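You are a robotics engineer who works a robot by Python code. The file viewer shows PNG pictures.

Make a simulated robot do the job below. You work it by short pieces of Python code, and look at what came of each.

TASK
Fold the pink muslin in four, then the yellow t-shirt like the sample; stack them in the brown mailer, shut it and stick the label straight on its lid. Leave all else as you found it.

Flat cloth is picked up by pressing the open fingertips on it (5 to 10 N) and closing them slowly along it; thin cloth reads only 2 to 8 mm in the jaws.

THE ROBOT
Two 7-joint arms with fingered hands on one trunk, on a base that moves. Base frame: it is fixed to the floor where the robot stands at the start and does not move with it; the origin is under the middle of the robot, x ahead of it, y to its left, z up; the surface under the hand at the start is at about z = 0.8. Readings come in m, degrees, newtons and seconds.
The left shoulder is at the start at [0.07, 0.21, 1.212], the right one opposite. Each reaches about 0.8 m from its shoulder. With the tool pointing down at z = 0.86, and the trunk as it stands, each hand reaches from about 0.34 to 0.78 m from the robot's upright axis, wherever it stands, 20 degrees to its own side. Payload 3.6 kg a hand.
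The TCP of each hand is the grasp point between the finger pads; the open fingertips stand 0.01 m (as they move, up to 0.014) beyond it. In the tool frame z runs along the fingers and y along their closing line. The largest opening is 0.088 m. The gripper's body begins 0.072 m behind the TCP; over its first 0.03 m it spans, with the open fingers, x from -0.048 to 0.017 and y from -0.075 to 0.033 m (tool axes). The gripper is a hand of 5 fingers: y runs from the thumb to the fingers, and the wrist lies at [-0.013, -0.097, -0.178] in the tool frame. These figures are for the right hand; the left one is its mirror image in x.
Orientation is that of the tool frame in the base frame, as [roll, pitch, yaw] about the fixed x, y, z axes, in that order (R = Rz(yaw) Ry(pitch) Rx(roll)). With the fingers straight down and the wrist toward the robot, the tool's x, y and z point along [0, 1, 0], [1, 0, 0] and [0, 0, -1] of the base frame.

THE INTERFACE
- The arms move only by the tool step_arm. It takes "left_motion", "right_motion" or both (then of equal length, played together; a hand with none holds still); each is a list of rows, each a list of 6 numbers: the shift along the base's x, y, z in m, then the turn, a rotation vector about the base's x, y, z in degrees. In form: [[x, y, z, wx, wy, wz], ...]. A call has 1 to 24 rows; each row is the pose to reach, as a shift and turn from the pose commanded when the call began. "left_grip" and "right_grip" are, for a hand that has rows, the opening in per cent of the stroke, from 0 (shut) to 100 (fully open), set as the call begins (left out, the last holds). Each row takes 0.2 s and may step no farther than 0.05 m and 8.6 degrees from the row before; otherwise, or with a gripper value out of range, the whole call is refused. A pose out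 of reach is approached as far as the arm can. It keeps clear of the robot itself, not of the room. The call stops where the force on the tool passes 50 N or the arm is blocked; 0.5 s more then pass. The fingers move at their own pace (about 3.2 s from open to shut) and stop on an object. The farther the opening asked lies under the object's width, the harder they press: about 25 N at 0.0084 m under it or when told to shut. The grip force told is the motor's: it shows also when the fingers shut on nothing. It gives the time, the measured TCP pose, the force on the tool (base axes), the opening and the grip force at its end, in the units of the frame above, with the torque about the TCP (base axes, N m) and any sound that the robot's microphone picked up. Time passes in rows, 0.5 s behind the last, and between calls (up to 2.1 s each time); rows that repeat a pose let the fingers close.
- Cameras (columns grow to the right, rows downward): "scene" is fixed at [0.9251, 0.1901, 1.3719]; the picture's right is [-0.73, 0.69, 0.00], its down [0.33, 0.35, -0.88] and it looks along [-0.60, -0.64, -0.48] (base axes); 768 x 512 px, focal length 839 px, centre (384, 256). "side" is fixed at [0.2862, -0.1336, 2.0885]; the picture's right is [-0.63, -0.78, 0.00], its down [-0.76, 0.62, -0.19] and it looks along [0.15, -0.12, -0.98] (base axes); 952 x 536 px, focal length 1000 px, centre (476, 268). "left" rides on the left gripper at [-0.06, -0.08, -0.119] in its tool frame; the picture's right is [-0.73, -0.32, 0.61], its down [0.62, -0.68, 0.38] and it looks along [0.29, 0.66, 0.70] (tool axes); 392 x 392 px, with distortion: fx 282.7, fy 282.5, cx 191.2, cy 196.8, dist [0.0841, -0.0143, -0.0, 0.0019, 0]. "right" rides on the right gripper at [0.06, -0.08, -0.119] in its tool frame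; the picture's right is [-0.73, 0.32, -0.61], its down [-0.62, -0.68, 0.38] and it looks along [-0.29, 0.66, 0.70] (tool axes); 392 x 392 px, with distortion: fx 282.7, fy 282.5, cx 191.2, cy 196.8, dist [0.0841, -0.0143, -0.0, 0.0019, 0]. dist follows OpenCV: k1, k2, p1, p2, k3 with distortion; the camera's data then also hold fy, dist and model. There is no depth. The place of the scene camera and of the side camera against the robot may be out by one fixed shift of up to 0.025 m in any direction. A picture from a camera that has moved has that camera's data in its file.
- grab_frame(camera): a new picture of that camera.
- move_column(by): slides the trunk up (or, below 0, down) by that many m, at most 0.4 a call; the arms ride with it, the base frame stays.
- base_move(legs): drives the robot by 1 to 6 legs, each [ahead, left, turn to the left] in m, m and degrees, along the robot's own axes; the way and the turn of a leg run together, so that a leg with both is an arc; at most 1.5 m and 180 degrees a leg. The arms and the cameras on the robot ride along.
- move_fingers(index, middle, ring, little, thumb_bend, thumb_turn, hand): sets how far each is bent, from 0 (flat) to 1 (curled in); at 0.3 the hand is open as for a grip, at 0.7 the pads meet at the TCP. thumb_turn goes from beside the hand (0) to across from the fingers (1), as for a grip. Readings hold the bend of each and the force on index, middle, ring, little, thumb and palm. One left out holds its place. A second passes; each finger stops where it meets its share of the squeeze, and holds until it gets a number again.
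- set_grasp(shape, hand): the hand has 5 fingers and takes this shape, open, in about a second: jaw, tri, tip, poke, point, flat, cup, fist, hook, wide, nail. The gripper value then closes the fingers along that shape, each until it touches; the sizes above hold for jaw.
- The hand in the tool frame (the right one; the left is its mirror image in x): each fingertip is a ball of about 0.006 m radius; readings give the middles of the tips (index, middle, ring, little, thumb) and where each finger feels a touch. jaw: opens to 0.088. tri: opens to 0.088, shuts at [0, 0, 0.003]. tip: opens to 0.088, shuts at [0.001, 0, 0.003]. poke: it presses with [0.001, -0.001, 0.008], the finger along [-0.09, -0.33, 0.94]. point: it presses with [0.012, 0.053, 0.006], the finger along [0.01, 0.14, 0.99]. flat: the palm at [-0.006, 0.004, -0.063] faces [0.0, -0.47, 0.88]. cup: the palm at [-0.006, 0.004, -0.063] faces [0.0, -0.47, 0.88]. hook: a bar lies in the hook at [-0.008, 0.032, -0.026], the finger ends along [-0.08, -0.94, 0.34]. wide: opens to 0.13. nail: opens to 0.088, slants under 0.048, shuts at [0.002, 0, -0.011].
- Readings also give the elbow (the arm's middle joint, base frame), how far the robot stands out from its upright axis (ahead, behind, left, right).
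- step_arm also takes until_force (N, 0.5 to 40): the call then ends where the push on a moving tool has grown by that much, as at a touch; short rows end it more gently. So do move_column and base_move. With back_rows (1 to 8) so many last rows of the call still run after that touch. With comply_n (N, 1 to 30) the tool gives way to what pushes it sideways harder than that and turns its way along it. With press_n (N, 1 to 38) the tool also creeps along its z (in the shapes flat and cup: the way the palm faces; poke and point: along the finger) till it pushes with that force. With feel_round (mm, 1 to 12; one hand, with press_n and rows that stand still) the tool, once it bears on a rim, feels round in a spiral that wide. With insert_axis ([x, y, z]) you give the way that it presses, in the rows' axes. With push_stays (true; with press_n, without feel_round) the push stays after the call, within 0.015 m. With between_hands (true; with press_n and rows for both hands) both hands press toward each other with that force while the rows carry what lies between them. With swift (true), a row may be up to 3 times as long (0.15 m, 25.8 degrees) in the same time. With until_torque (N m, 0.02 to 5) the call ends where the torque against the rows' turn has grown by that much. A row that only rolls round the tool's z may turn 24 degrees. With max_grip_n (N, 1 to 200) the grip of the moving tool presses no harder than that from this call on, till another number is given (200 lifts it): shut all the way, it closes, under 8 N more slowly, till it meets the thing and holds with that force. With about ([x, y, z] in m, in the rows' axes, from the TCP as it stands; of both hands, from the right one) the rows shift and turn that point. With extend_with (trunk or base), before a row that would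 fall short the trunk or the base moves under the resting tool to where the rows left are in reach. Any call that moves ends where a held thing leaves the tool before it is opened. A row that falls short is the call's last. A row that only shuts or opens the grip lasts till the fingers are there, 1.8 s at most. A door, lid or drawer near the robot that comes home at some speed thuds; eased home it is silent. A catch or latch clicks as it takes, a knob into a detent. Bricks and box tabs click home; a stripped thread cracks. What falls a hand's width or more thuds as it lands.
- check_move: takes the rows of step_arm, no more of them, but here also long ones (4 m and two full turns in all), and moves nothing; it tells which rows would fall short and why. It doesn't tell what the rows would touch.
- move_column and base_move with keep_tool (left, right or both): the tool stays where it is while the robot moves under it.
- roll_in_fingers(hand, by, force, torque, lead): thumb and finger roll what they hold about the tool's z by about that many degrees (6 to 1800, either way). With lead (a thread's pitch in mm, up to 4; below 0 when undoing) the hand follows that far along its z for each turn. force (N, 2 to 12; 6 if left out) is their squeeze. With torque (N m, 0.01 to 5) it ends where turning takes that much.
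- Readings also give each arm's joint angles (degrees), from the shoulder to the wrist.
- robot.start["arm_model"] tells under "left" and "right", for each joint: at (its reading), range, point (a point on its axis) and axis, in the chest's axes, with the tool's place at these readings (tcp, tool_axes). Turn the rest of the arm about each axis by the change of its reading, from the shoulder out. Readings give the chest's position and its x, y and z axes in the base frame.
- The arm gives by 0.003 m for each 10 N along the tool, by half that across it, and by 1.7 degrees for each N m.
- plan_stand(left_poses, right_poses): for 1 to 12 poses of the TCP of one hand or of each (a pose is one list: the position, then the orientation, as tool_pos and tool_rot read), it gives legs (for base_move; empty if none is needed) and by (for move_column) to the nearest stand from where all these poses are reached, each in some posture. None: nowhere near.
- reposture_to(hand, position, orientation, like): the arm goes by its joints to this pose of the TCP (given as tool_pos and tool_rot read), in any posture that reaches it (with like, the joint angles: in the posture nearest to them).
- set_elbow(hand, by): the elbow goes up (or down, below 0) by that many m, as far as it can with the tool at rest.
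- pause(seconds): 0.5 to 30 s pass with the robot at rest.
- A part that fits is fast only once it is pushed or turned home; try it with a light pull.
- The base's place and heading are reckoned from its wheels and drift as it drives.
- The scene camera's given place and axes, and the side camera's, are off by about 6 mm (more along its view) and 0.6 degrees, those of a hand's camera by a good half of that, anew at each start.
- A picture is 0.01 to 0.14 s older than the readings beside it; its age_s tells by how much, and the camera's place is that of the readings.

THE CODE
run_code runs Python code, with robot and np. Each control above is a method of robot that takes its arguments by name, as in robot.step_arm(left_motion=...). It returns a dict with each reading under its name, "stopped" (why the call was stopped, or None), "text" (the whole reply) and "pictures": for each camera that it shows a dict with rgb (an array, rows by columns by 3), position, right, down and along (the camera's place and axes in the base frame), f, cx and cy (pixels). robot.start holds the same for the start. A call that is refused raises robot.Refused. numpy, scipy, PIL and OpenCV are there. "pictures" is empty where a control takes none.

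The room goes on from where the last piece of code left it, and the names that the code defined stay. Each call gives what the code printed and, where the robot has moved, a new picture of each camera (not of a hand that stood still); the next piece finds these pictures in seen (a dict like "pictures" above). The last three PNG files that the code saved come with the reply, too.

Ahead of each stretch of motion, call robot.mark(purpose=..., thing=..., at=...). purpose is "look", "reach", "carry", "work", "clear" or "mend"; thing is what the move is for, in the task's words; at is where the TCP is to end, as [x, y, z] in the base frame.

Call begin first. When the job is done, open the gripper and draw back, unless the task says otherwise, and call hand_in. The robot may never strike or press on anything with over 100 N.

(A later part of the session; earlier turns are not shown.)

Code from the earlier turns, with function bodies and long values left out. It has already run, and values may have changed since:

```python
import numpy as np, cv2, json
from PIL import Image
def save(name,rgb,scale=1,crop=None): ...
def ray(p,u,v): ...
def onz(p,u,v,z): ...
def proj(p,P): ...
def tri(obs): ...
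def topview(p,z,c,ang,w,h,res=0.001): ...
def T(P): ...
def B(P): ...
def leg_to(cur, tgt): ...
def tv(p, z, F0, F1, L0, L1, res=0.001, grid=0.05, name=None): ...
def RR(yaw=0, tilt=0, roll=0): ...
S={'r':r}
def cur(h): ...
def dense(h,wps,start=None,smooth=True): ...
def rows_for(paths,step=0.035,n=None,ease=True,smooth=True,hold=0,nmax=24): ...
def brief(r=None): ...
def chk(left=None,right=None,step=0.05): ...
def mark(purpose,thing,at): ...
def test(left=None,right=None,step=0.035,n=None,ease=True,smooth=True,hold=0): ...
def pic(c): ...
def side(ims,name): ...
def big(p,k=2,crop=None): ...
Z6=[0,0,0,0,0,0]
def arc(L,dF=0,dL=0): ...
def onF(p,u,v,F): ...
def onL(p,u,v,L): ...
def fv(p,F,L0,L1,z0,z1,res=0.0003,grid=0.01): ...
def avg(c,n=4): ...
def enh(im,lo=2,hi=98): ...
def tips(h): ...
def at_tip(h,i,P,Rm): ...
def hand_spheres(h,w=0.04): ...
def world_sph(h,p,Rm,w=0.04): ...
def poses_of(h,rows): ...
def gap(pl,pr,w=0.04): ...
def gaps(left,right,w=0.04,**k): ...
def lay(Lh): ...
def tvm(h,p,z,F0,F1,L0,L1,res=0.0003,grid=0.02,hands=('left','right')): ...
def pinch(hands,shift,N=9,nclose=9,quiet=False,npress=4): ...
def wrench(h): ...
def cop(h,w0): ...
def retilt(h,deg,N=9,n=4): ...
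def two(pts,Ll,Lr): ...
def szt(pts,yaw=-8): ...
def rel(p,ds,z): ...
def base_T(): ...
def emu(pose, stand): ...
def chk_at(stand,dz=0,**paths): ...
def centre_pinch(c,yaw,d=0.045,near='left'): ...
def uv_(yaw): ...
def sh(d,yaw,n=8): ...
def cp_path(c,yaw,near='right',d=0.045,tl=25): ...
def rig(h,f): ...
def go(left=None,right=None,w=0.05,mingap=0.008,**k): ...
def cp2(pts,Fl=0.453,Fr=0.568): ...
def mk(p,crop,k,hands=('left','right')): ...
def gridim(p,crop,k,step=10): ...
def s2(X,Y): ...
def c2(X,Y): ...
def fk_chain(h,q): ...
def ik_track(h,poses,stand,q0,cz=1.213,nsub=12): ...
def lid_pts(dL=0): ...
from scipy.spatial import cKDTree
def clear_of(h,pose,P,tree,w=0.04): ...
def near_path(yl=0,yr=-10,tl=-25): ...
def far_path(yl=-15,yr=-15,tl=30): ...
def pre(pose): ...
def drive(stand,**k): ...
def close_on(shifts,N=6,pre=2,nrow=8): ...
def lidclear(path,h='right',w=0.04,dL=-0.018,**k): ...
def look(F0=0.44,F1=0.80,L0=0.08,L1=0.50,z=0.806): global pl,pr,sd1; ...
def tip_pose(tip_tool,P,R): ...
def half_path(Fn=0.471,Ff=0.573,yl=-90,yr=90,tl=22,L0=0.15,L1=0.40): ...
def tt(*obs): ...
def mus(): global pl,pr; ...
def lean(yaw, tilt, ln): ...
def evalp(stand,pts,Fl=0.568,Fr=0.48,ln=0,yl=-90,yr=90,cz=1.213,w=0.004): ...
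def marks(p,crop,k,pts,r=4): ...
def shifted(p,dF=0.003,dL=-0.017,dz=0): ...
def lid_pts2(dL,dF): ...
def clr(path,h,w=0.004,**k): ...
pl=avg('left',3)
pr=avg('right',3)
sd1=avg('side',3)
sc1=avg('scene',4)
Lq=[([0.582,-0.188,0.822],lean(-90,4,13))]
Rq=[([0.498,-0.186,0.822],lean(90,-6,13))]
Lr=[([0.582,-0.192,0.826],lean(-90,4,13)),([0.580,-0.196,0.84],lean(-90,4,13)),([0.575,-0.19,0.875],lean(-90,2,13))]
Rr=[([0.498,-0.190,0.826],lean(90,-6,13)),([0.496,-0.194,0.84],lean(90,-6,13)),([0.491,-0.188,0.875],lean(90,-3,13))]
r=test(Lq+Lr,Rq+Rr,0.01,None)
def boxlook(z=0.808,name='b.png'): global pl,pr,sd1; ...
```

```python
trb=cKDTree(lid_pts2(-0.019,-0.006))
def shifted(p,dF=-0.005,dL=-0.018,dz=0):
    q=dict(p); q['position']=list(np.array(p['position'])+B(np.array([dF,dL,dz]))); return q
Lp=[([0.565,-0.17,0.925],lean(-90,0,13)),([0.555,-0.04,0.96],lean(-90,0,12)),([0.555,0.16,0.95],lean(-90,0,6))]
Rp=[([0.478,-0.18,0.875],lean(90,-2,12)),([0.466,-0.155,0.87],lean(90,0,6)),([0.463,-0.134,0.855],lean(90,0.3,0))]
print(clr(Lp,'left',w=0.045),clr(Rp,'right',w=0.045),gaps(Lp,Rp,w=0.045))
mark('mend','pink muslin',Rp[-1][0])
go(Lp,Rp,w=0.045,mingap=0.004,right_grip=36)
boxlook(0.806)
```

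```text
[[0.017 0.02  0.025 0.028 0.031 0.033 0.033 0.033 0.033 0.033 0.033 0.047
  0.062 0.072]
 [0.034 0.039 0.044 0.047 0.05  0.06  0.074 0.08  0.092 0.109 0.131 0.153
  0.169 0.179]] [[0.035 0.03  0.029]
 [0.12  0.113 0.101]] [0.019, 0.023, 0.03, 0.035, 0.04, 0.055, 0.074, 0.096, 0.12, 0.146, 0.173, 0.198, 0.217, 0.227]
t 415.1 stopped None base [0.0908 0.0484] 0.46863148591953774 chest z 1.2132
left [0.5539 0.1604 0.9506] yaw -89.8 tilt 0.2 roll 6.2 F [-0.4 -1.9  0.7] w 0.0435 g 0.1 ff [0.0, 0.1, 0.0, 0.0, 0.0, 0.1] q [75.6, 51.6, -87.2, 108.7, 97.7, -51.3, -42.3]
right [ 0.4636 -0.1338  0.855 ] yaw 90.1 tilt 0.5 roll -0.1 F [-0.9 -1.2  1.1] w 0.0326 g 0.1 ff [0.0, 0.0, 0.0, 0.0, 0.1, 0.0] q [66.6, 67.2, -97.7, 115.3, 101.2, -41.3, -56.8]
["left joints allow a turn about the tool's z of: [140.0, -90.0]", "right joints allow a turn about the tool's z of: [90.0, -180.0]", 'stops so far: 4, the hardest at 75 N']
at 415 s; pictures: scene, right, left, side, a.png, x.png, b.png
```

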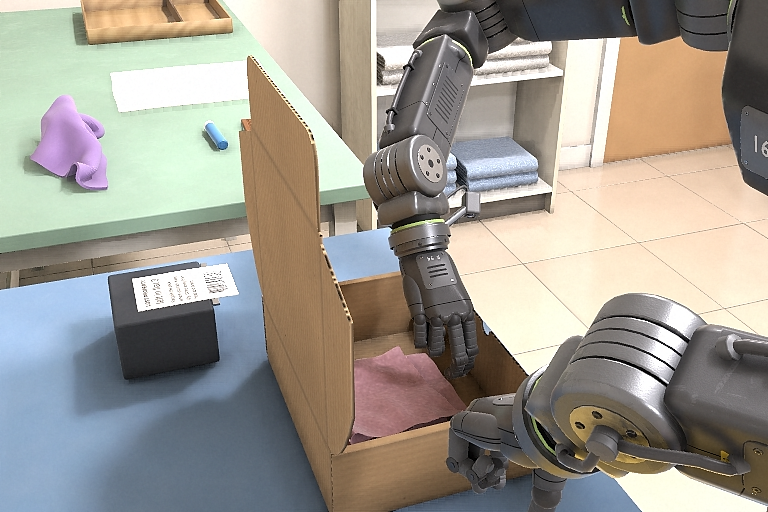

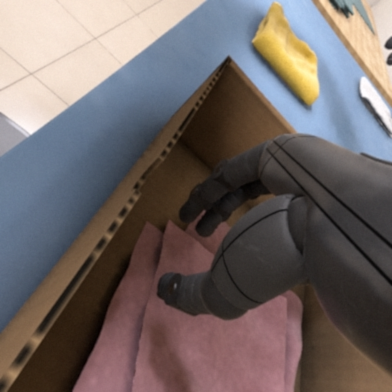

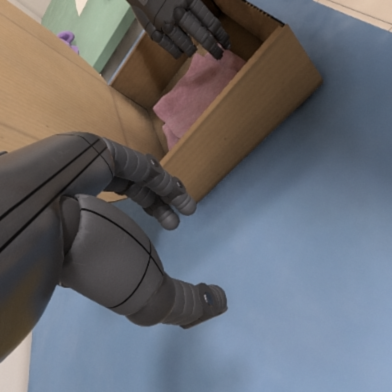

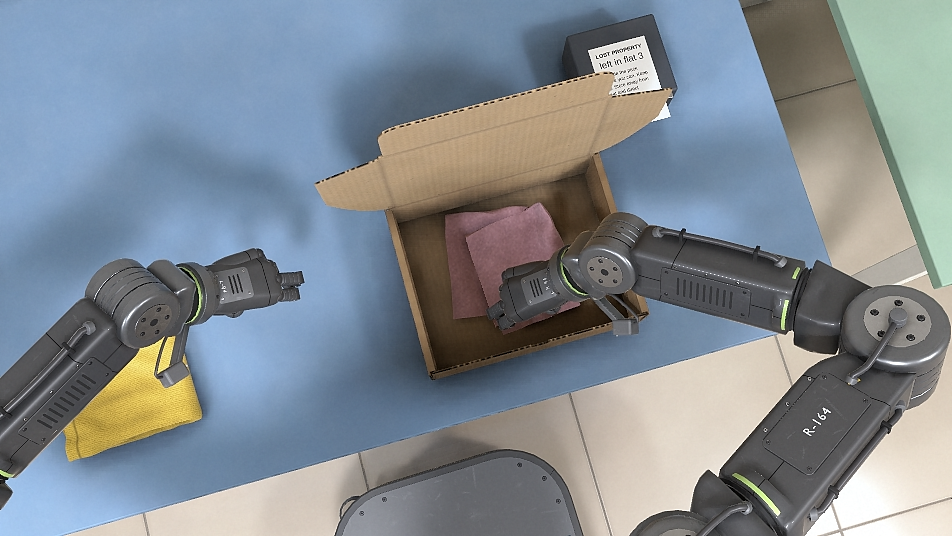

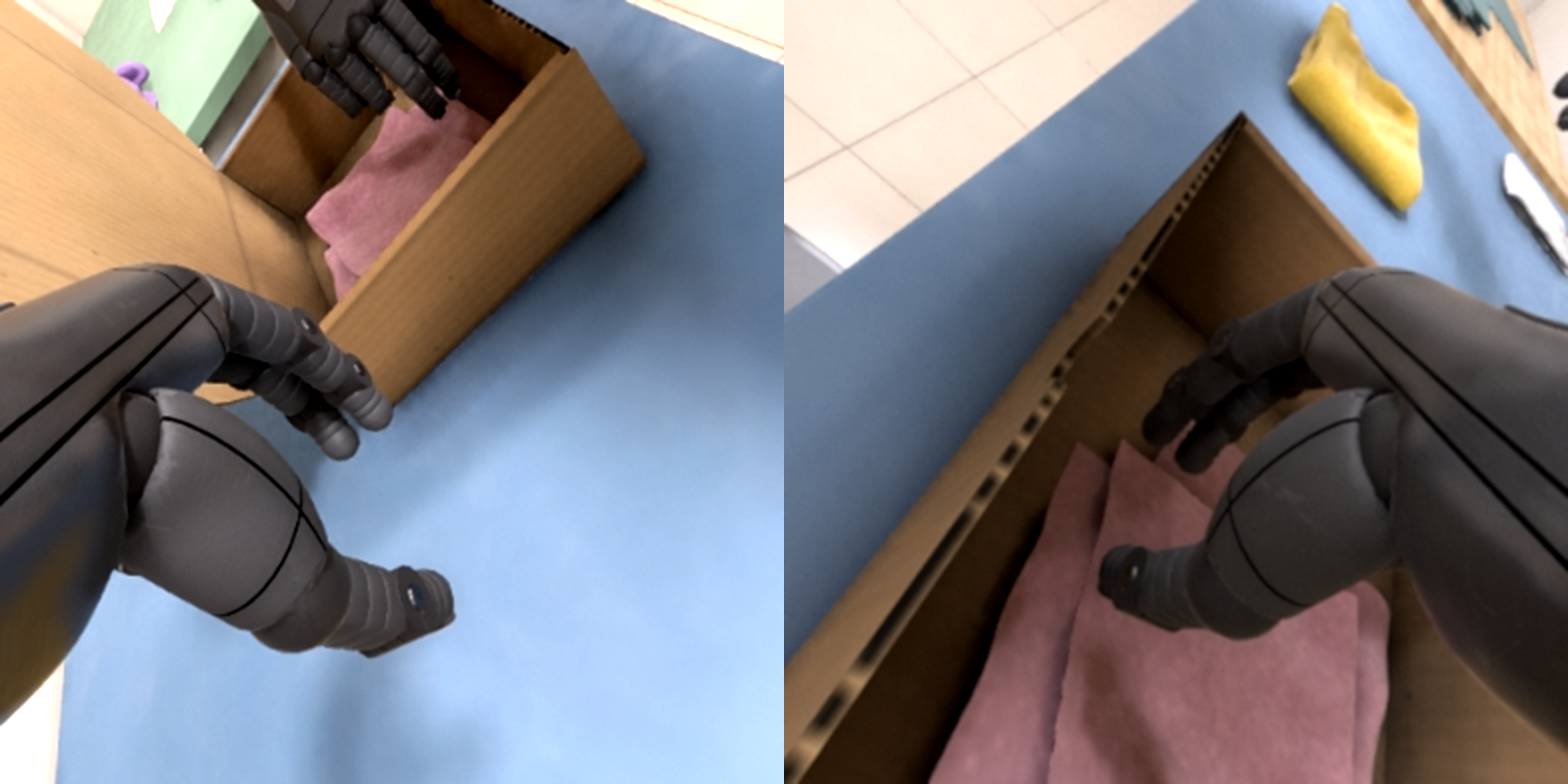

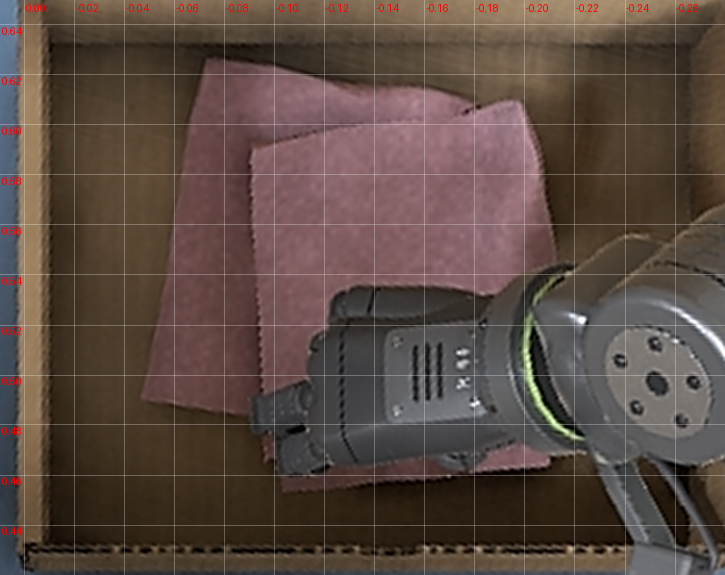

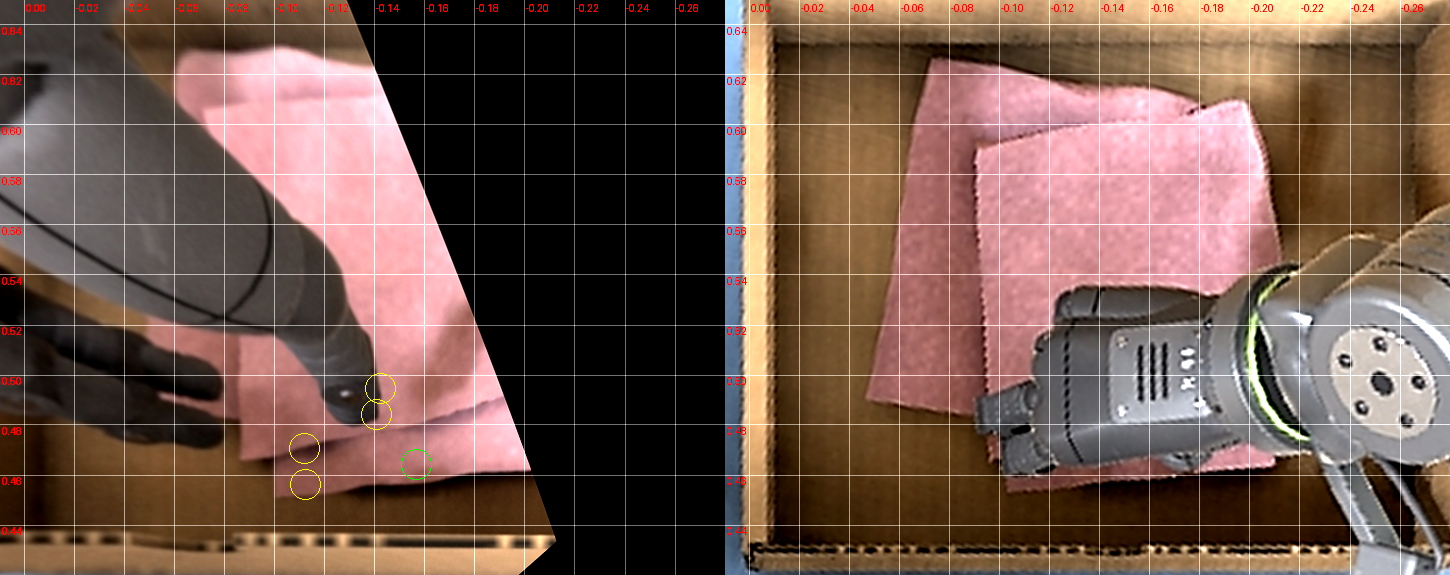

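```python
def close_on(shifts,N=6,pre=2,nrow=8,**kk):
    hs=list(shifts)
    if pre:
        S['r']=robot.step_arm(**{h+'_motion':[Z6]*pre for h in hs},press_n=N)
        print('pressed',[(h,np.round(T(S['r'][h+'_ft_force']),1),round(cur(h)[0][2],4)) for h in hs],S['r']['stopped'])
        if S['r']['stopped']: return False
    kw={}
    for h in hs:
        k=max(2,S['r'][h+'_gripper_width']/0.088*16)
        kw[h+'_motion']=[list(B(np.array(shifts[h],float)*min(1,(i+1)/k)))+[0,0,0] for i in range(nrow)]; kw[h+'_grip']=0
    S['r']=robot.step_arm(**kw,press_n=N,**kk); brief(); return not S['r']['stopped']
mark('mend','pink muslin',[0.463,-0.118,0.813])
go(None,[([0.4628,-0.134,0.817],RR(90,0.3))],step=0.012,quiet=True)
S['r']=robot.step_arm(right_motion=[Z6]*3,press_n=6); brief()
print(tips('right'))
pr=avg('right',3); side([enh(big(pr,2.5)) if False else enh(big(pr,2)),enh(tvm('right',pr,0.806,0.42,0.56,-0.22,-0.04,res=0.00025))],'a.png')
```

```text
t 417.2 stopped None base [0.0908 0.0484] 0.46863148591953774 chest z 1.2132
left [0.5541 0.1604 0.9511] yaw -89.8 tilt 0.2 roll 6.2 F [-0.2 -1.8  0.9] w 0.0435 g 0.0 ff [0.0, 0.1, 0.1, 0.1, 0.1, 0.1] q [75.6, 51.5, -87.2, 108.7, 97.7, -51.4, -42.3]
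right [ 0.4622 -0.1335  0.8151] yaw 90.1 tilt 0.1 roll 0.2 F [-1.5 -1.2  1.3] w 0.0326 g 0.1 ff [0.0, 0.0, 0.1, 0.0, 0.1, 0.1] q [62.0, 64.0, -98.6, 110.4, 100.1, -37.9, -59.8]
["right joints allow a turn about the tool's z of: [20.0, -180.0]", 'stops so far: 4, the hardest at 75 N']
[[ 0.4547 -0.1118  0.8126]
 [ 0.4693 -0.1115  0.8126]
 [ 0.4831 -0.1399  0.8612]
 [ 0.4933 -0.1414  0.8664]
 [ 0.4627 -0.1562  0.8136]]
at 417 s; pictures: scene, right, side, a.png
```

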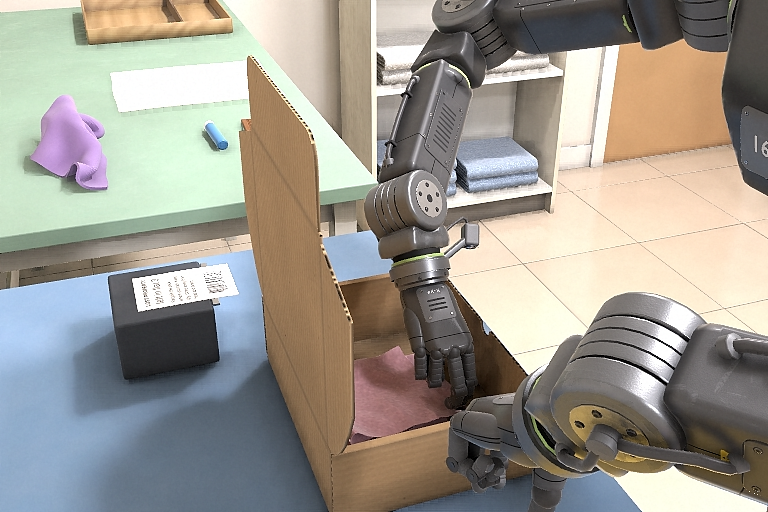

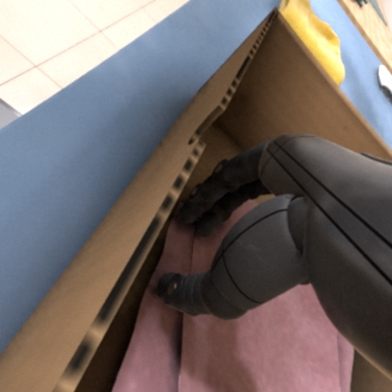

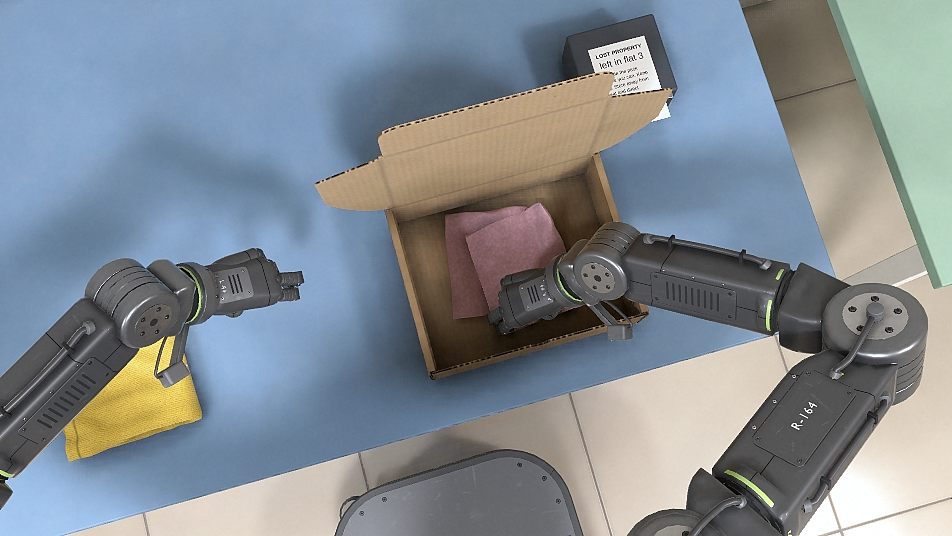

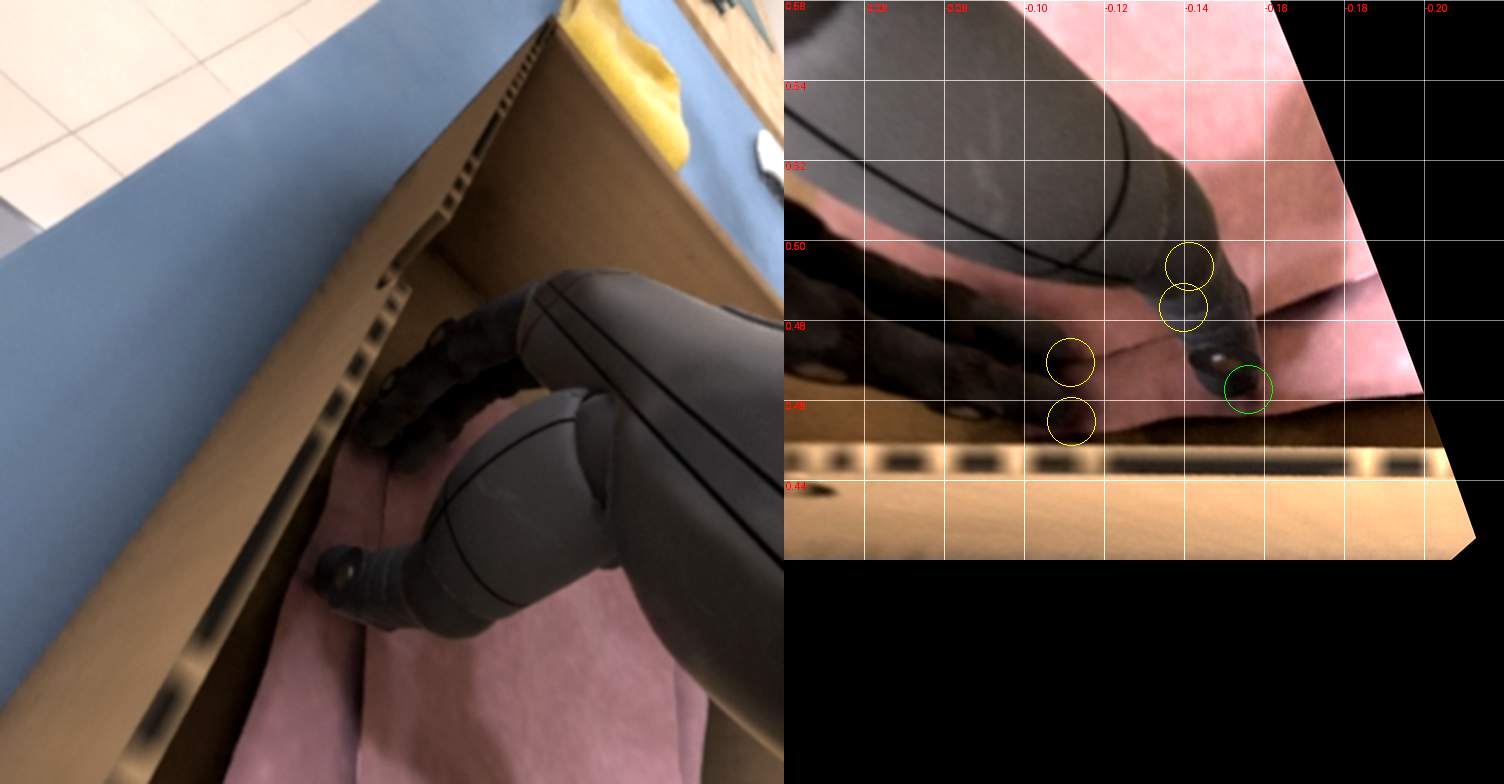

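```python
go(None,[([0.4632,-0.134,0.8125],RR(90,1.3))],n=2,ease=False,quiet=True)
close_on({'right':(0,0.016,0)},N=6,pre=3,nrow=9,max_grip_n=10)
pr=avg('right',3); side([enh(big(pr,2)),enh(tvm('right',pr,0.806,0.42,0.56,-0.22,-0.04,res=0.00025))],'a.png')
```

```text
pressed [('right', array([-2.1, -1. ,  5.7]), np.float64(0.8145))] None
t 421.3 stopped None base [0.0908 0.0484] 0.46863148591953774 chest z 1.2133
left [0.5537 0.1606 0.9513] yaw -89.8 tilt 0.2 roll 6.2 F [-0.4 -1.6  1. ] w 0.0435 g 0.0 ff [0.1, 0.0, 0.0, 0.0, 0.0, 0.1] q [75.6, 51.5, -87.2, 108.6, 97.7, -51.4, -42.3]
right [ 0.4639 -0.1185  0.8149] yaw 90.1 tilt 1.2 roll -0.3 F [-1.7 -2.3  7.8] w 0.0 g 10.2 ff [0.0, 0.0, 0.0, 0.0, 0.1, 0.0] q [61.4, 62.3, -98.2, 110.4, 99.1, -36.7, -58.3]
["right joints allow a turn about the tool's z of: [20.0, -180.0]", 'stops so far: 4, the hardest at 75 N']
at 421 s; pictures: scene, right, side, a.png
```

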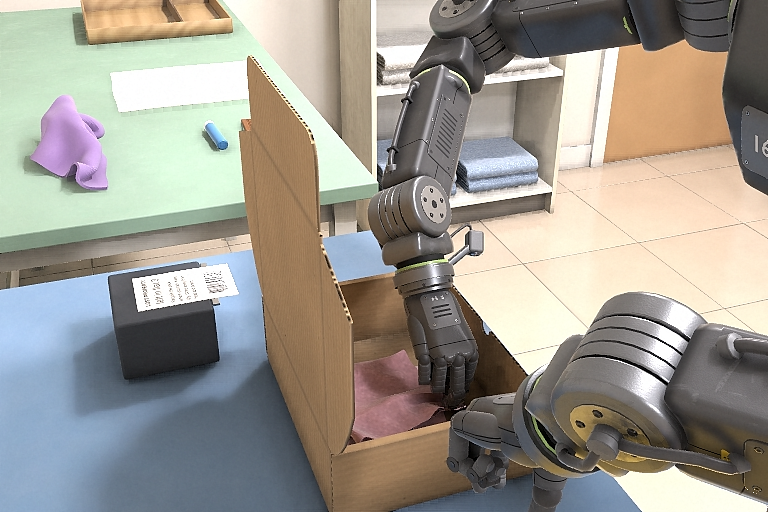

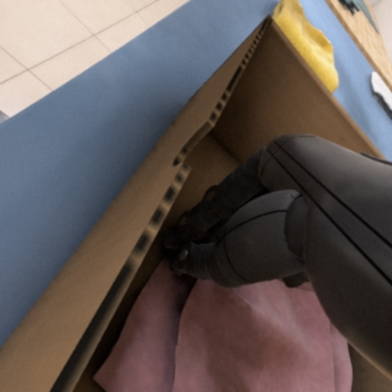

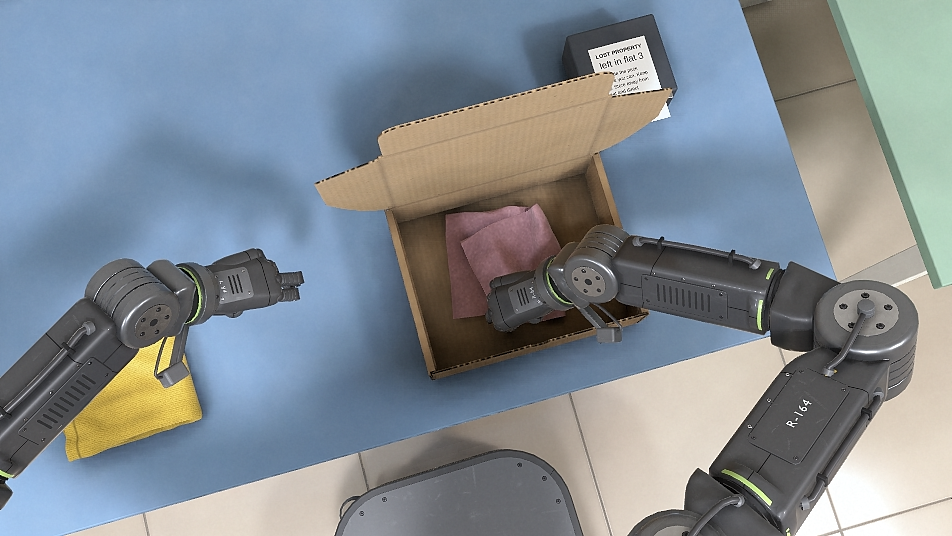

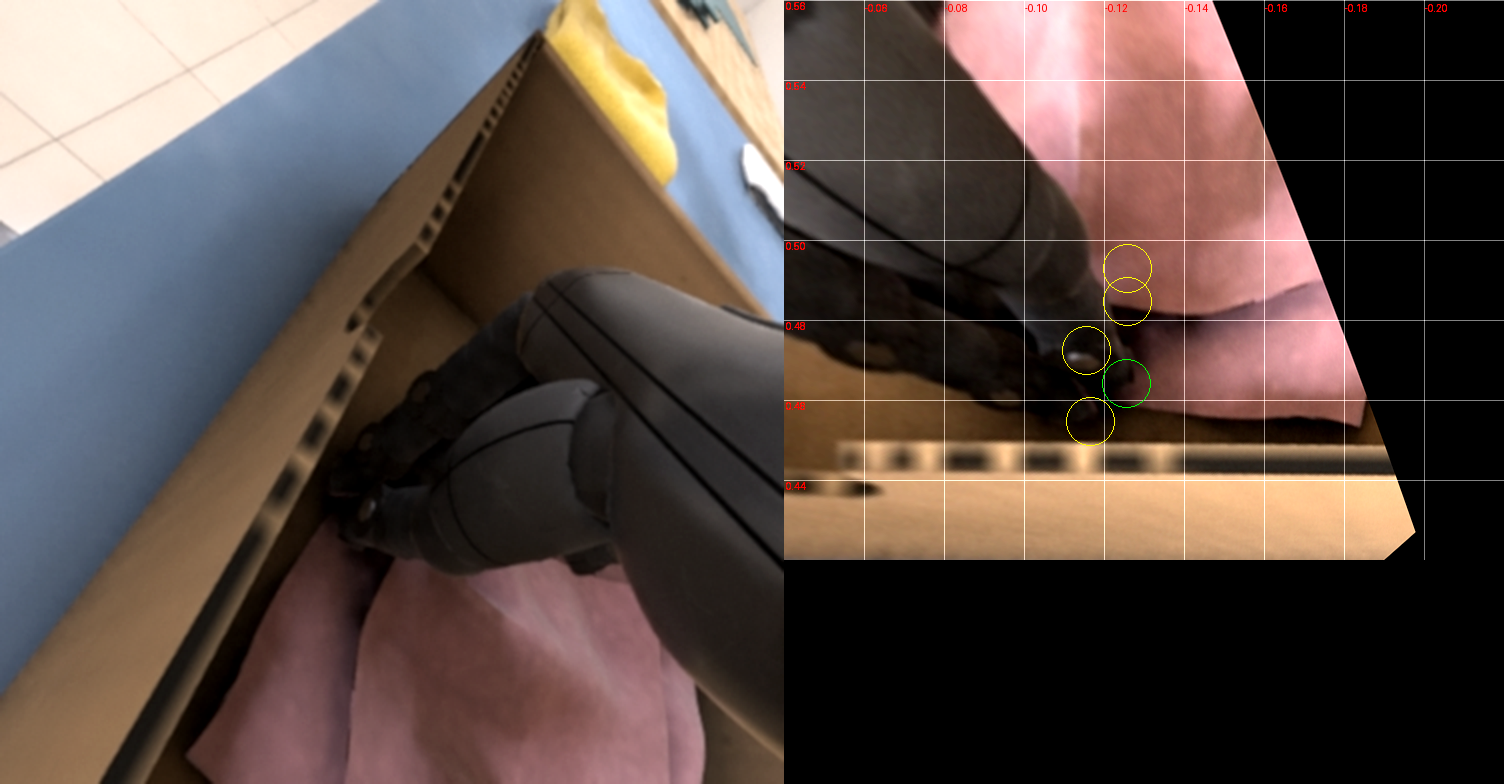

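```python
mark('mend','pink muslin',[0.492,-0.097,0.83])
go(None,[([0.465,-0.119,0.838],RR(89,1)),([0.480,-0.110,0.856],RR(82,0)),([0.494,-0.098,0.842],RR(75,0))],step=0.011)
boxlook(0.808)
```

```text
t 424.3 stopped None base [0.0908 0.0484] 0.46863148591953774 chest z 1.2132
left [0.5541 0.1605 0.9511] yaw -89.8 tilt 0.2 roll 6.2 F [-0.6 -1.4  0.7] w 0.0435 g 0.0 ff [0.1, 0.1, 0.0, 0.0, 0.0, 0.0] q [75.6, 51.6, -87.2, 108.7, 97.7, -51.4, -42.3]
right [ 0.493  -0.0977  0.8401] yaw 74.9 tilt 0.1 roll 0.5 F [-0.6 -1.4  1. ] w 0.0 g 9.8 ff [0.0, 0.1, 0.0, 0.0, 0.1, 0.0] q [64.5, 60.7, -97.2, 113.9, 82.9, -34.2, -27.2]
["right joints allow a turn about the tool's z of: [80.0, -180.0]", 'stops so far: 4, the hardest at 75 N']
at 424 s; pictures: scene, right, side, a.png, x.png, b.png
```

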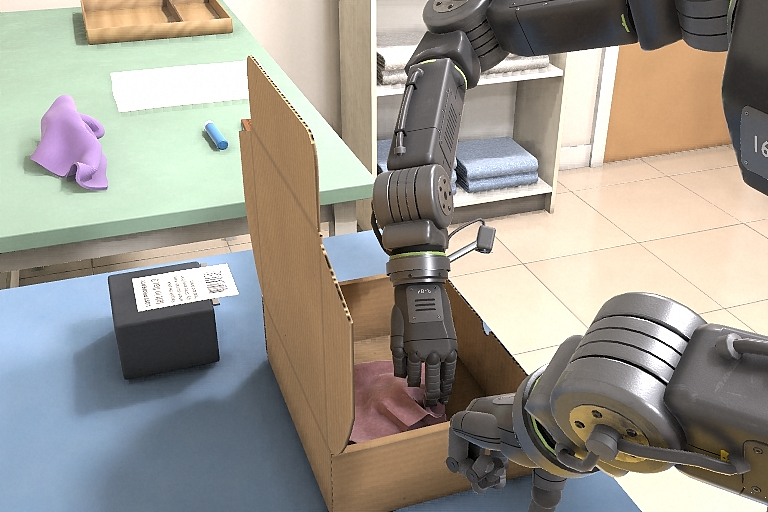

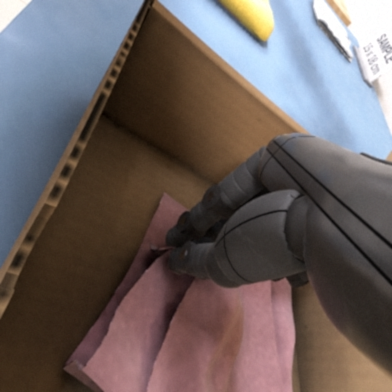

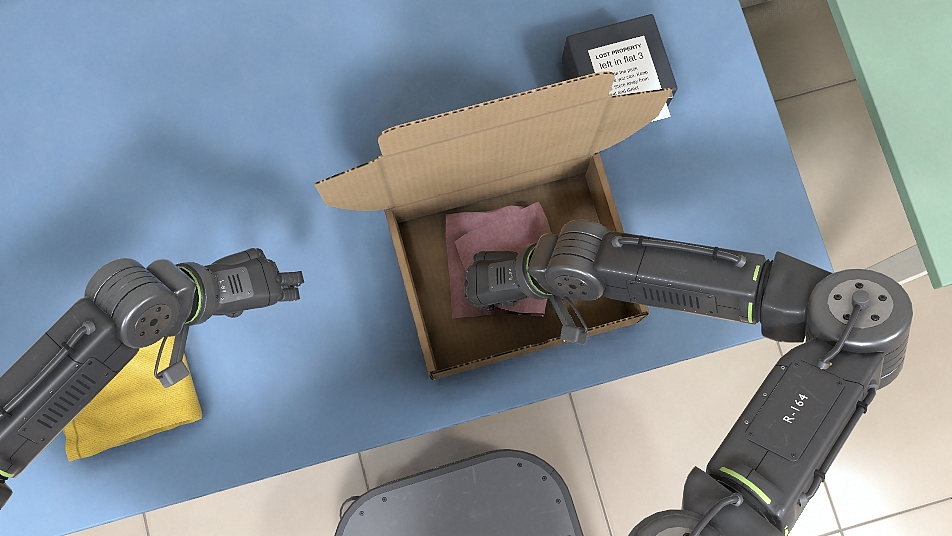

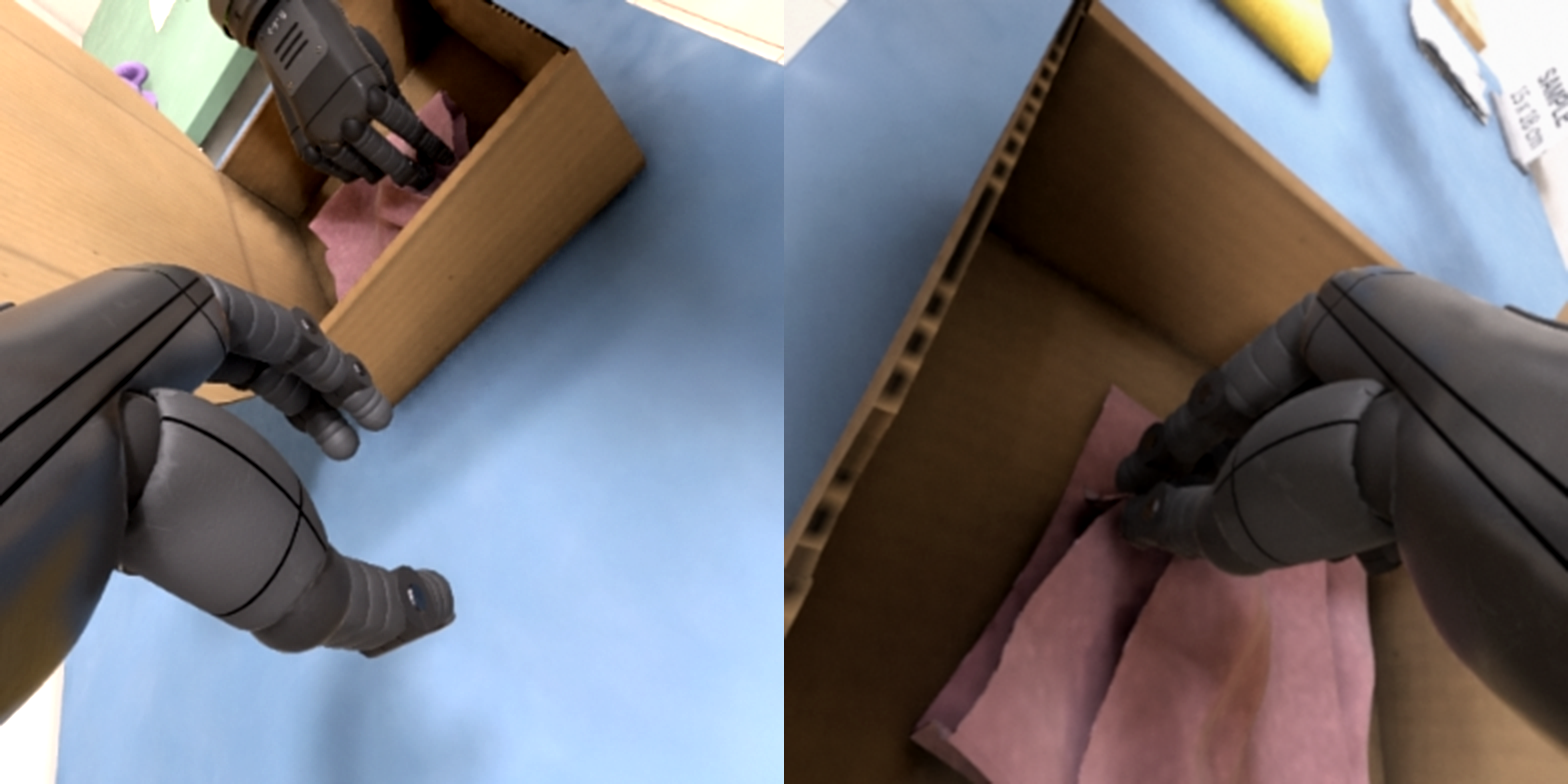

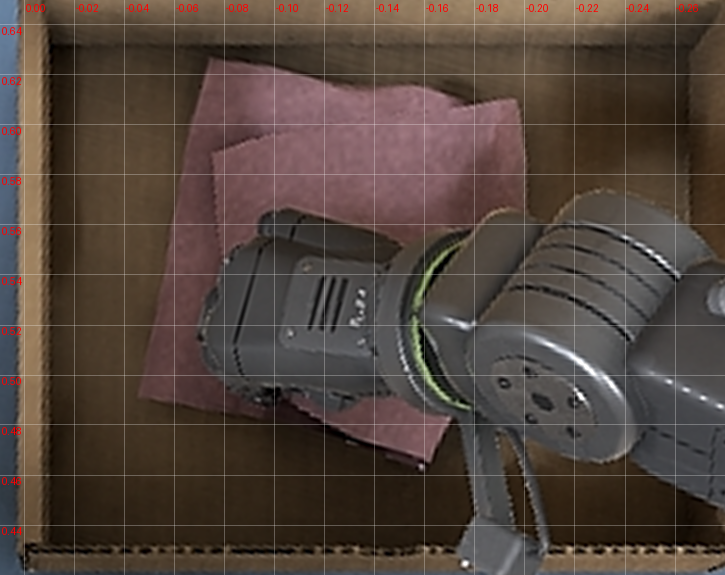

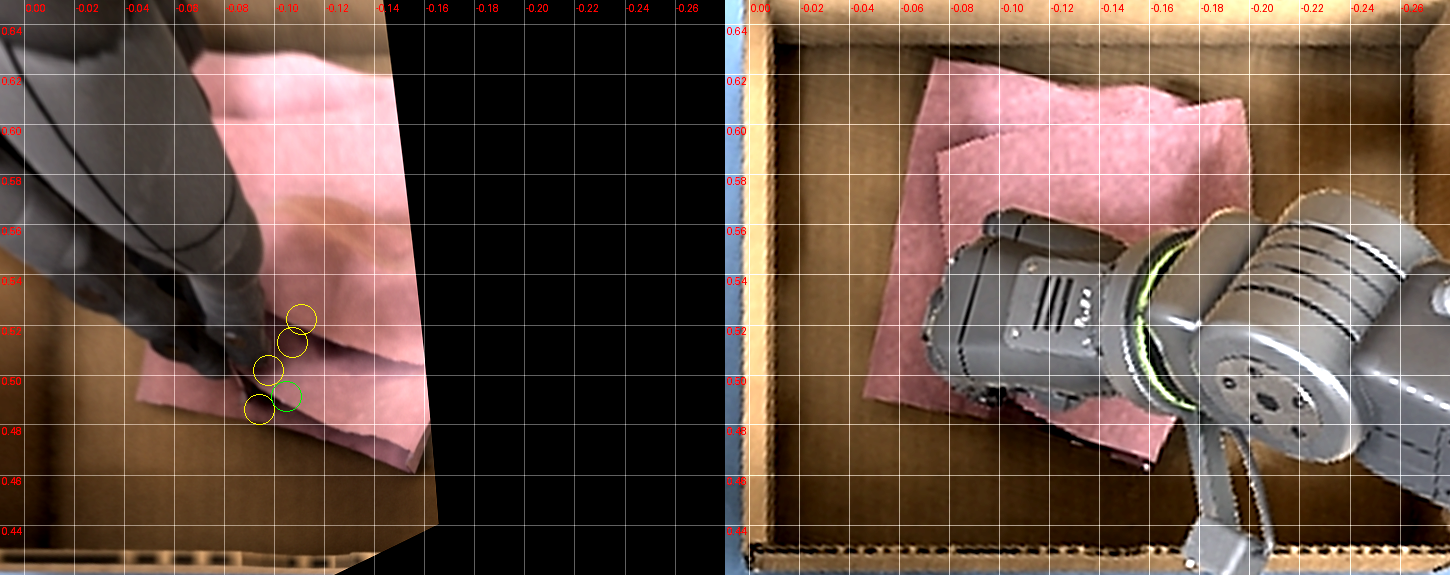

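```python
sc1=avg('scene',8); pl=avg('left',6); pr=avg('right',6)
side([enh(big(sc1,8,(345,345,465,450))),enh(big(pl,8,(140,35,260,155)))],'a.png')
enh(big(pr,4,(50,170,330,392)),1,90).save('b.png')
```

```text
at 424 s; pictures: a.png, b.png
```

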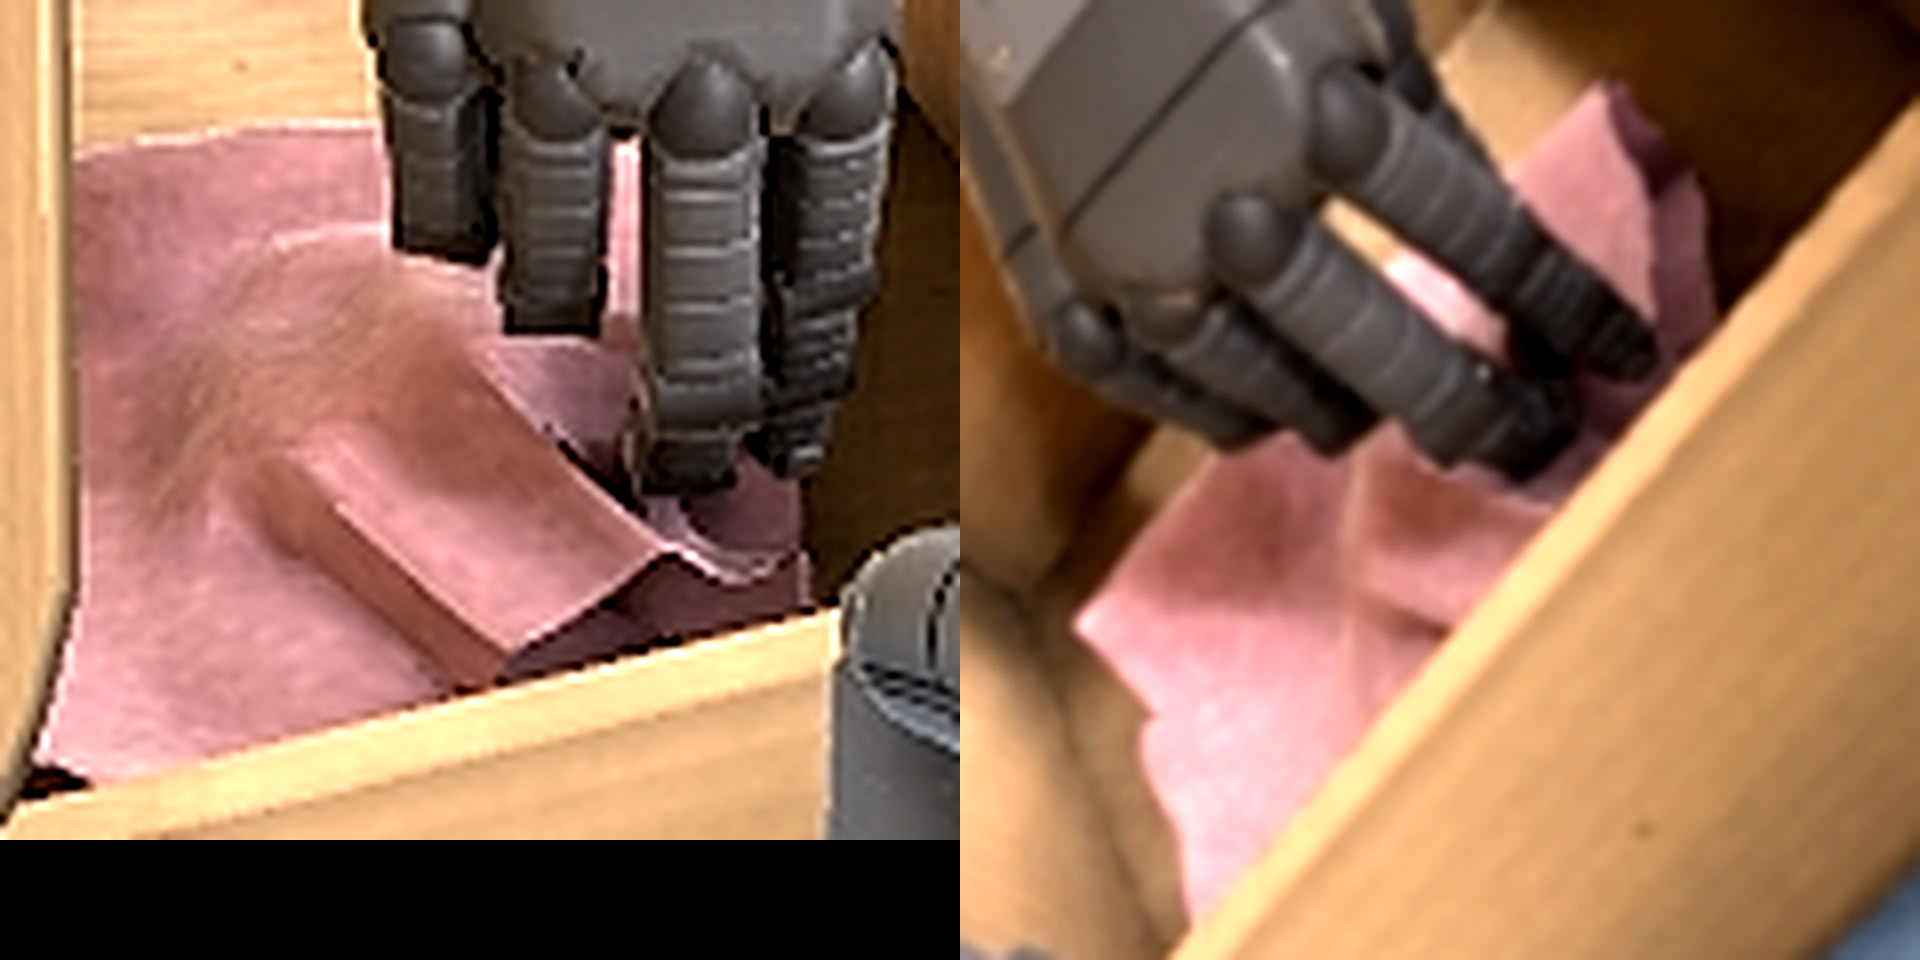

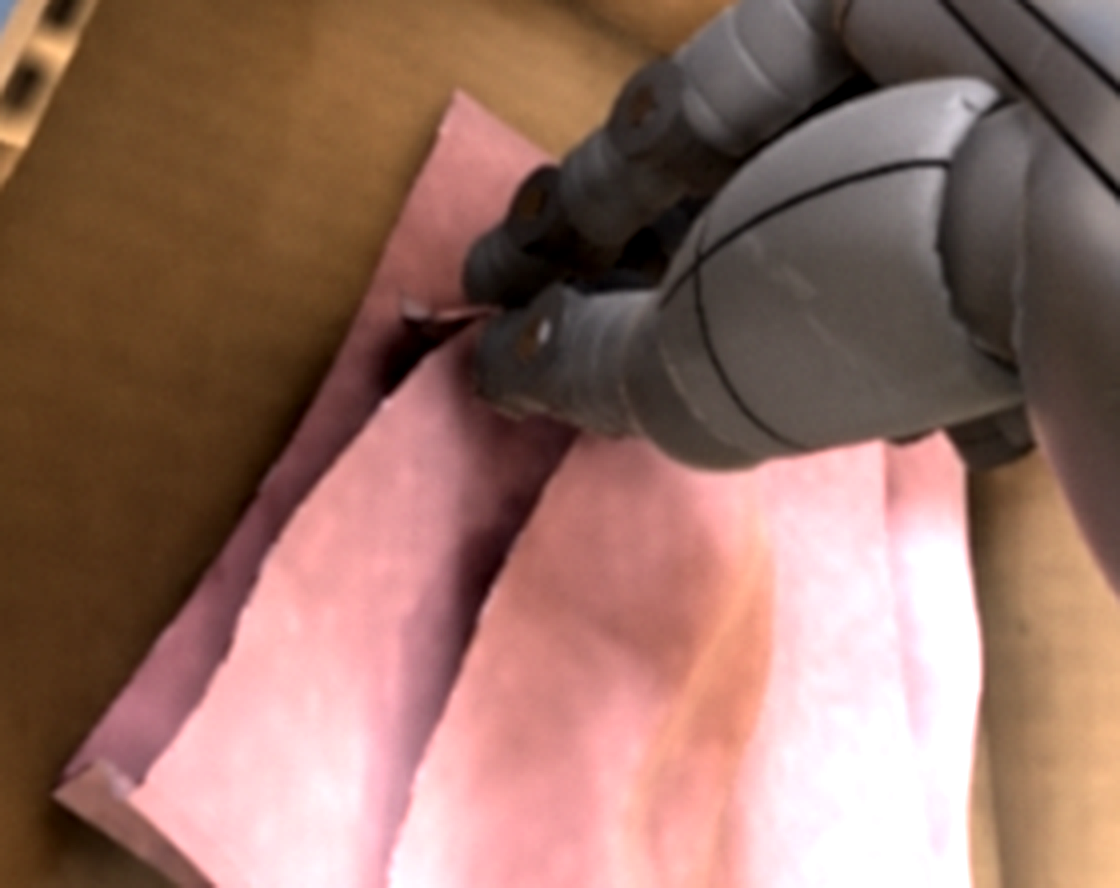

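```python
mark('mend','pink muslin',[0.485,-0.085,0.816])
go(None,[([0.486,-0.099,0.826],RR(78,0.8)),([0.482,-0.101,0.8165],RR(80,1.0))],step=0.008,quiet=True)
S['r']=robot.step_arm(right_motion=[Z6]*3,press_n=3.5); print(T(S['r']['right_ft_force']),cur('right')[0])
ax=np.array([np.cos(np.radians(80)),np.sin(np.radians(80)),0])
rows=[list(B(ax*0.017*min(1,(i+1)/6.3)))+[0,0,0] for i in range(7)]
S['r']=robot.step_arm(right_motion=rows,right_grip=40,press_n=3.5); brief()
boxlook(0.808)
sc1=avg('scene',6); enh(big(sc1,8,(345,345,475,450))).save('c.png')
```

```text
[-0.6403 -1.0392  3.9   ] [ 0.4826 -0.1006  0.8159]
t 428.5 stopped None base [0.0908 0.0484] 0.46863148591953774 chest z 1.2138
left [0.5541 0.1605 0.951 ] yaw -89.8 tilt 0.2 roll 6.2 F [-0.5 -1.9  0.8] w 0.0435 g 0.1 ff [0.0, 0.0, 0.0, 0.0, 0.0, 0.0] q [75.6, 51.5, -87.2, 108.6, 97.7, -51.3, -42.3]
right [ 0.4857 -0.0848  0.8146] yaw 80.1 tilt 1.0 roll -0.3 F [-1.3 -1.4  3.1] w 0.0362 g 0.0 ff [0.0, 0.0, 0.0, 0.0, 0.0, 0.0] q [62.9, 57.3, -99.7, 110.6, 85.1, -31.3, -34.9]
["right joints allow a turn about the tool's z of: [80.0, -180.0]", 'stops so far: 4, the hardest at 75 N']
at 429 s; pictures: scene, right, side, x.png, b.png, c.png
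```

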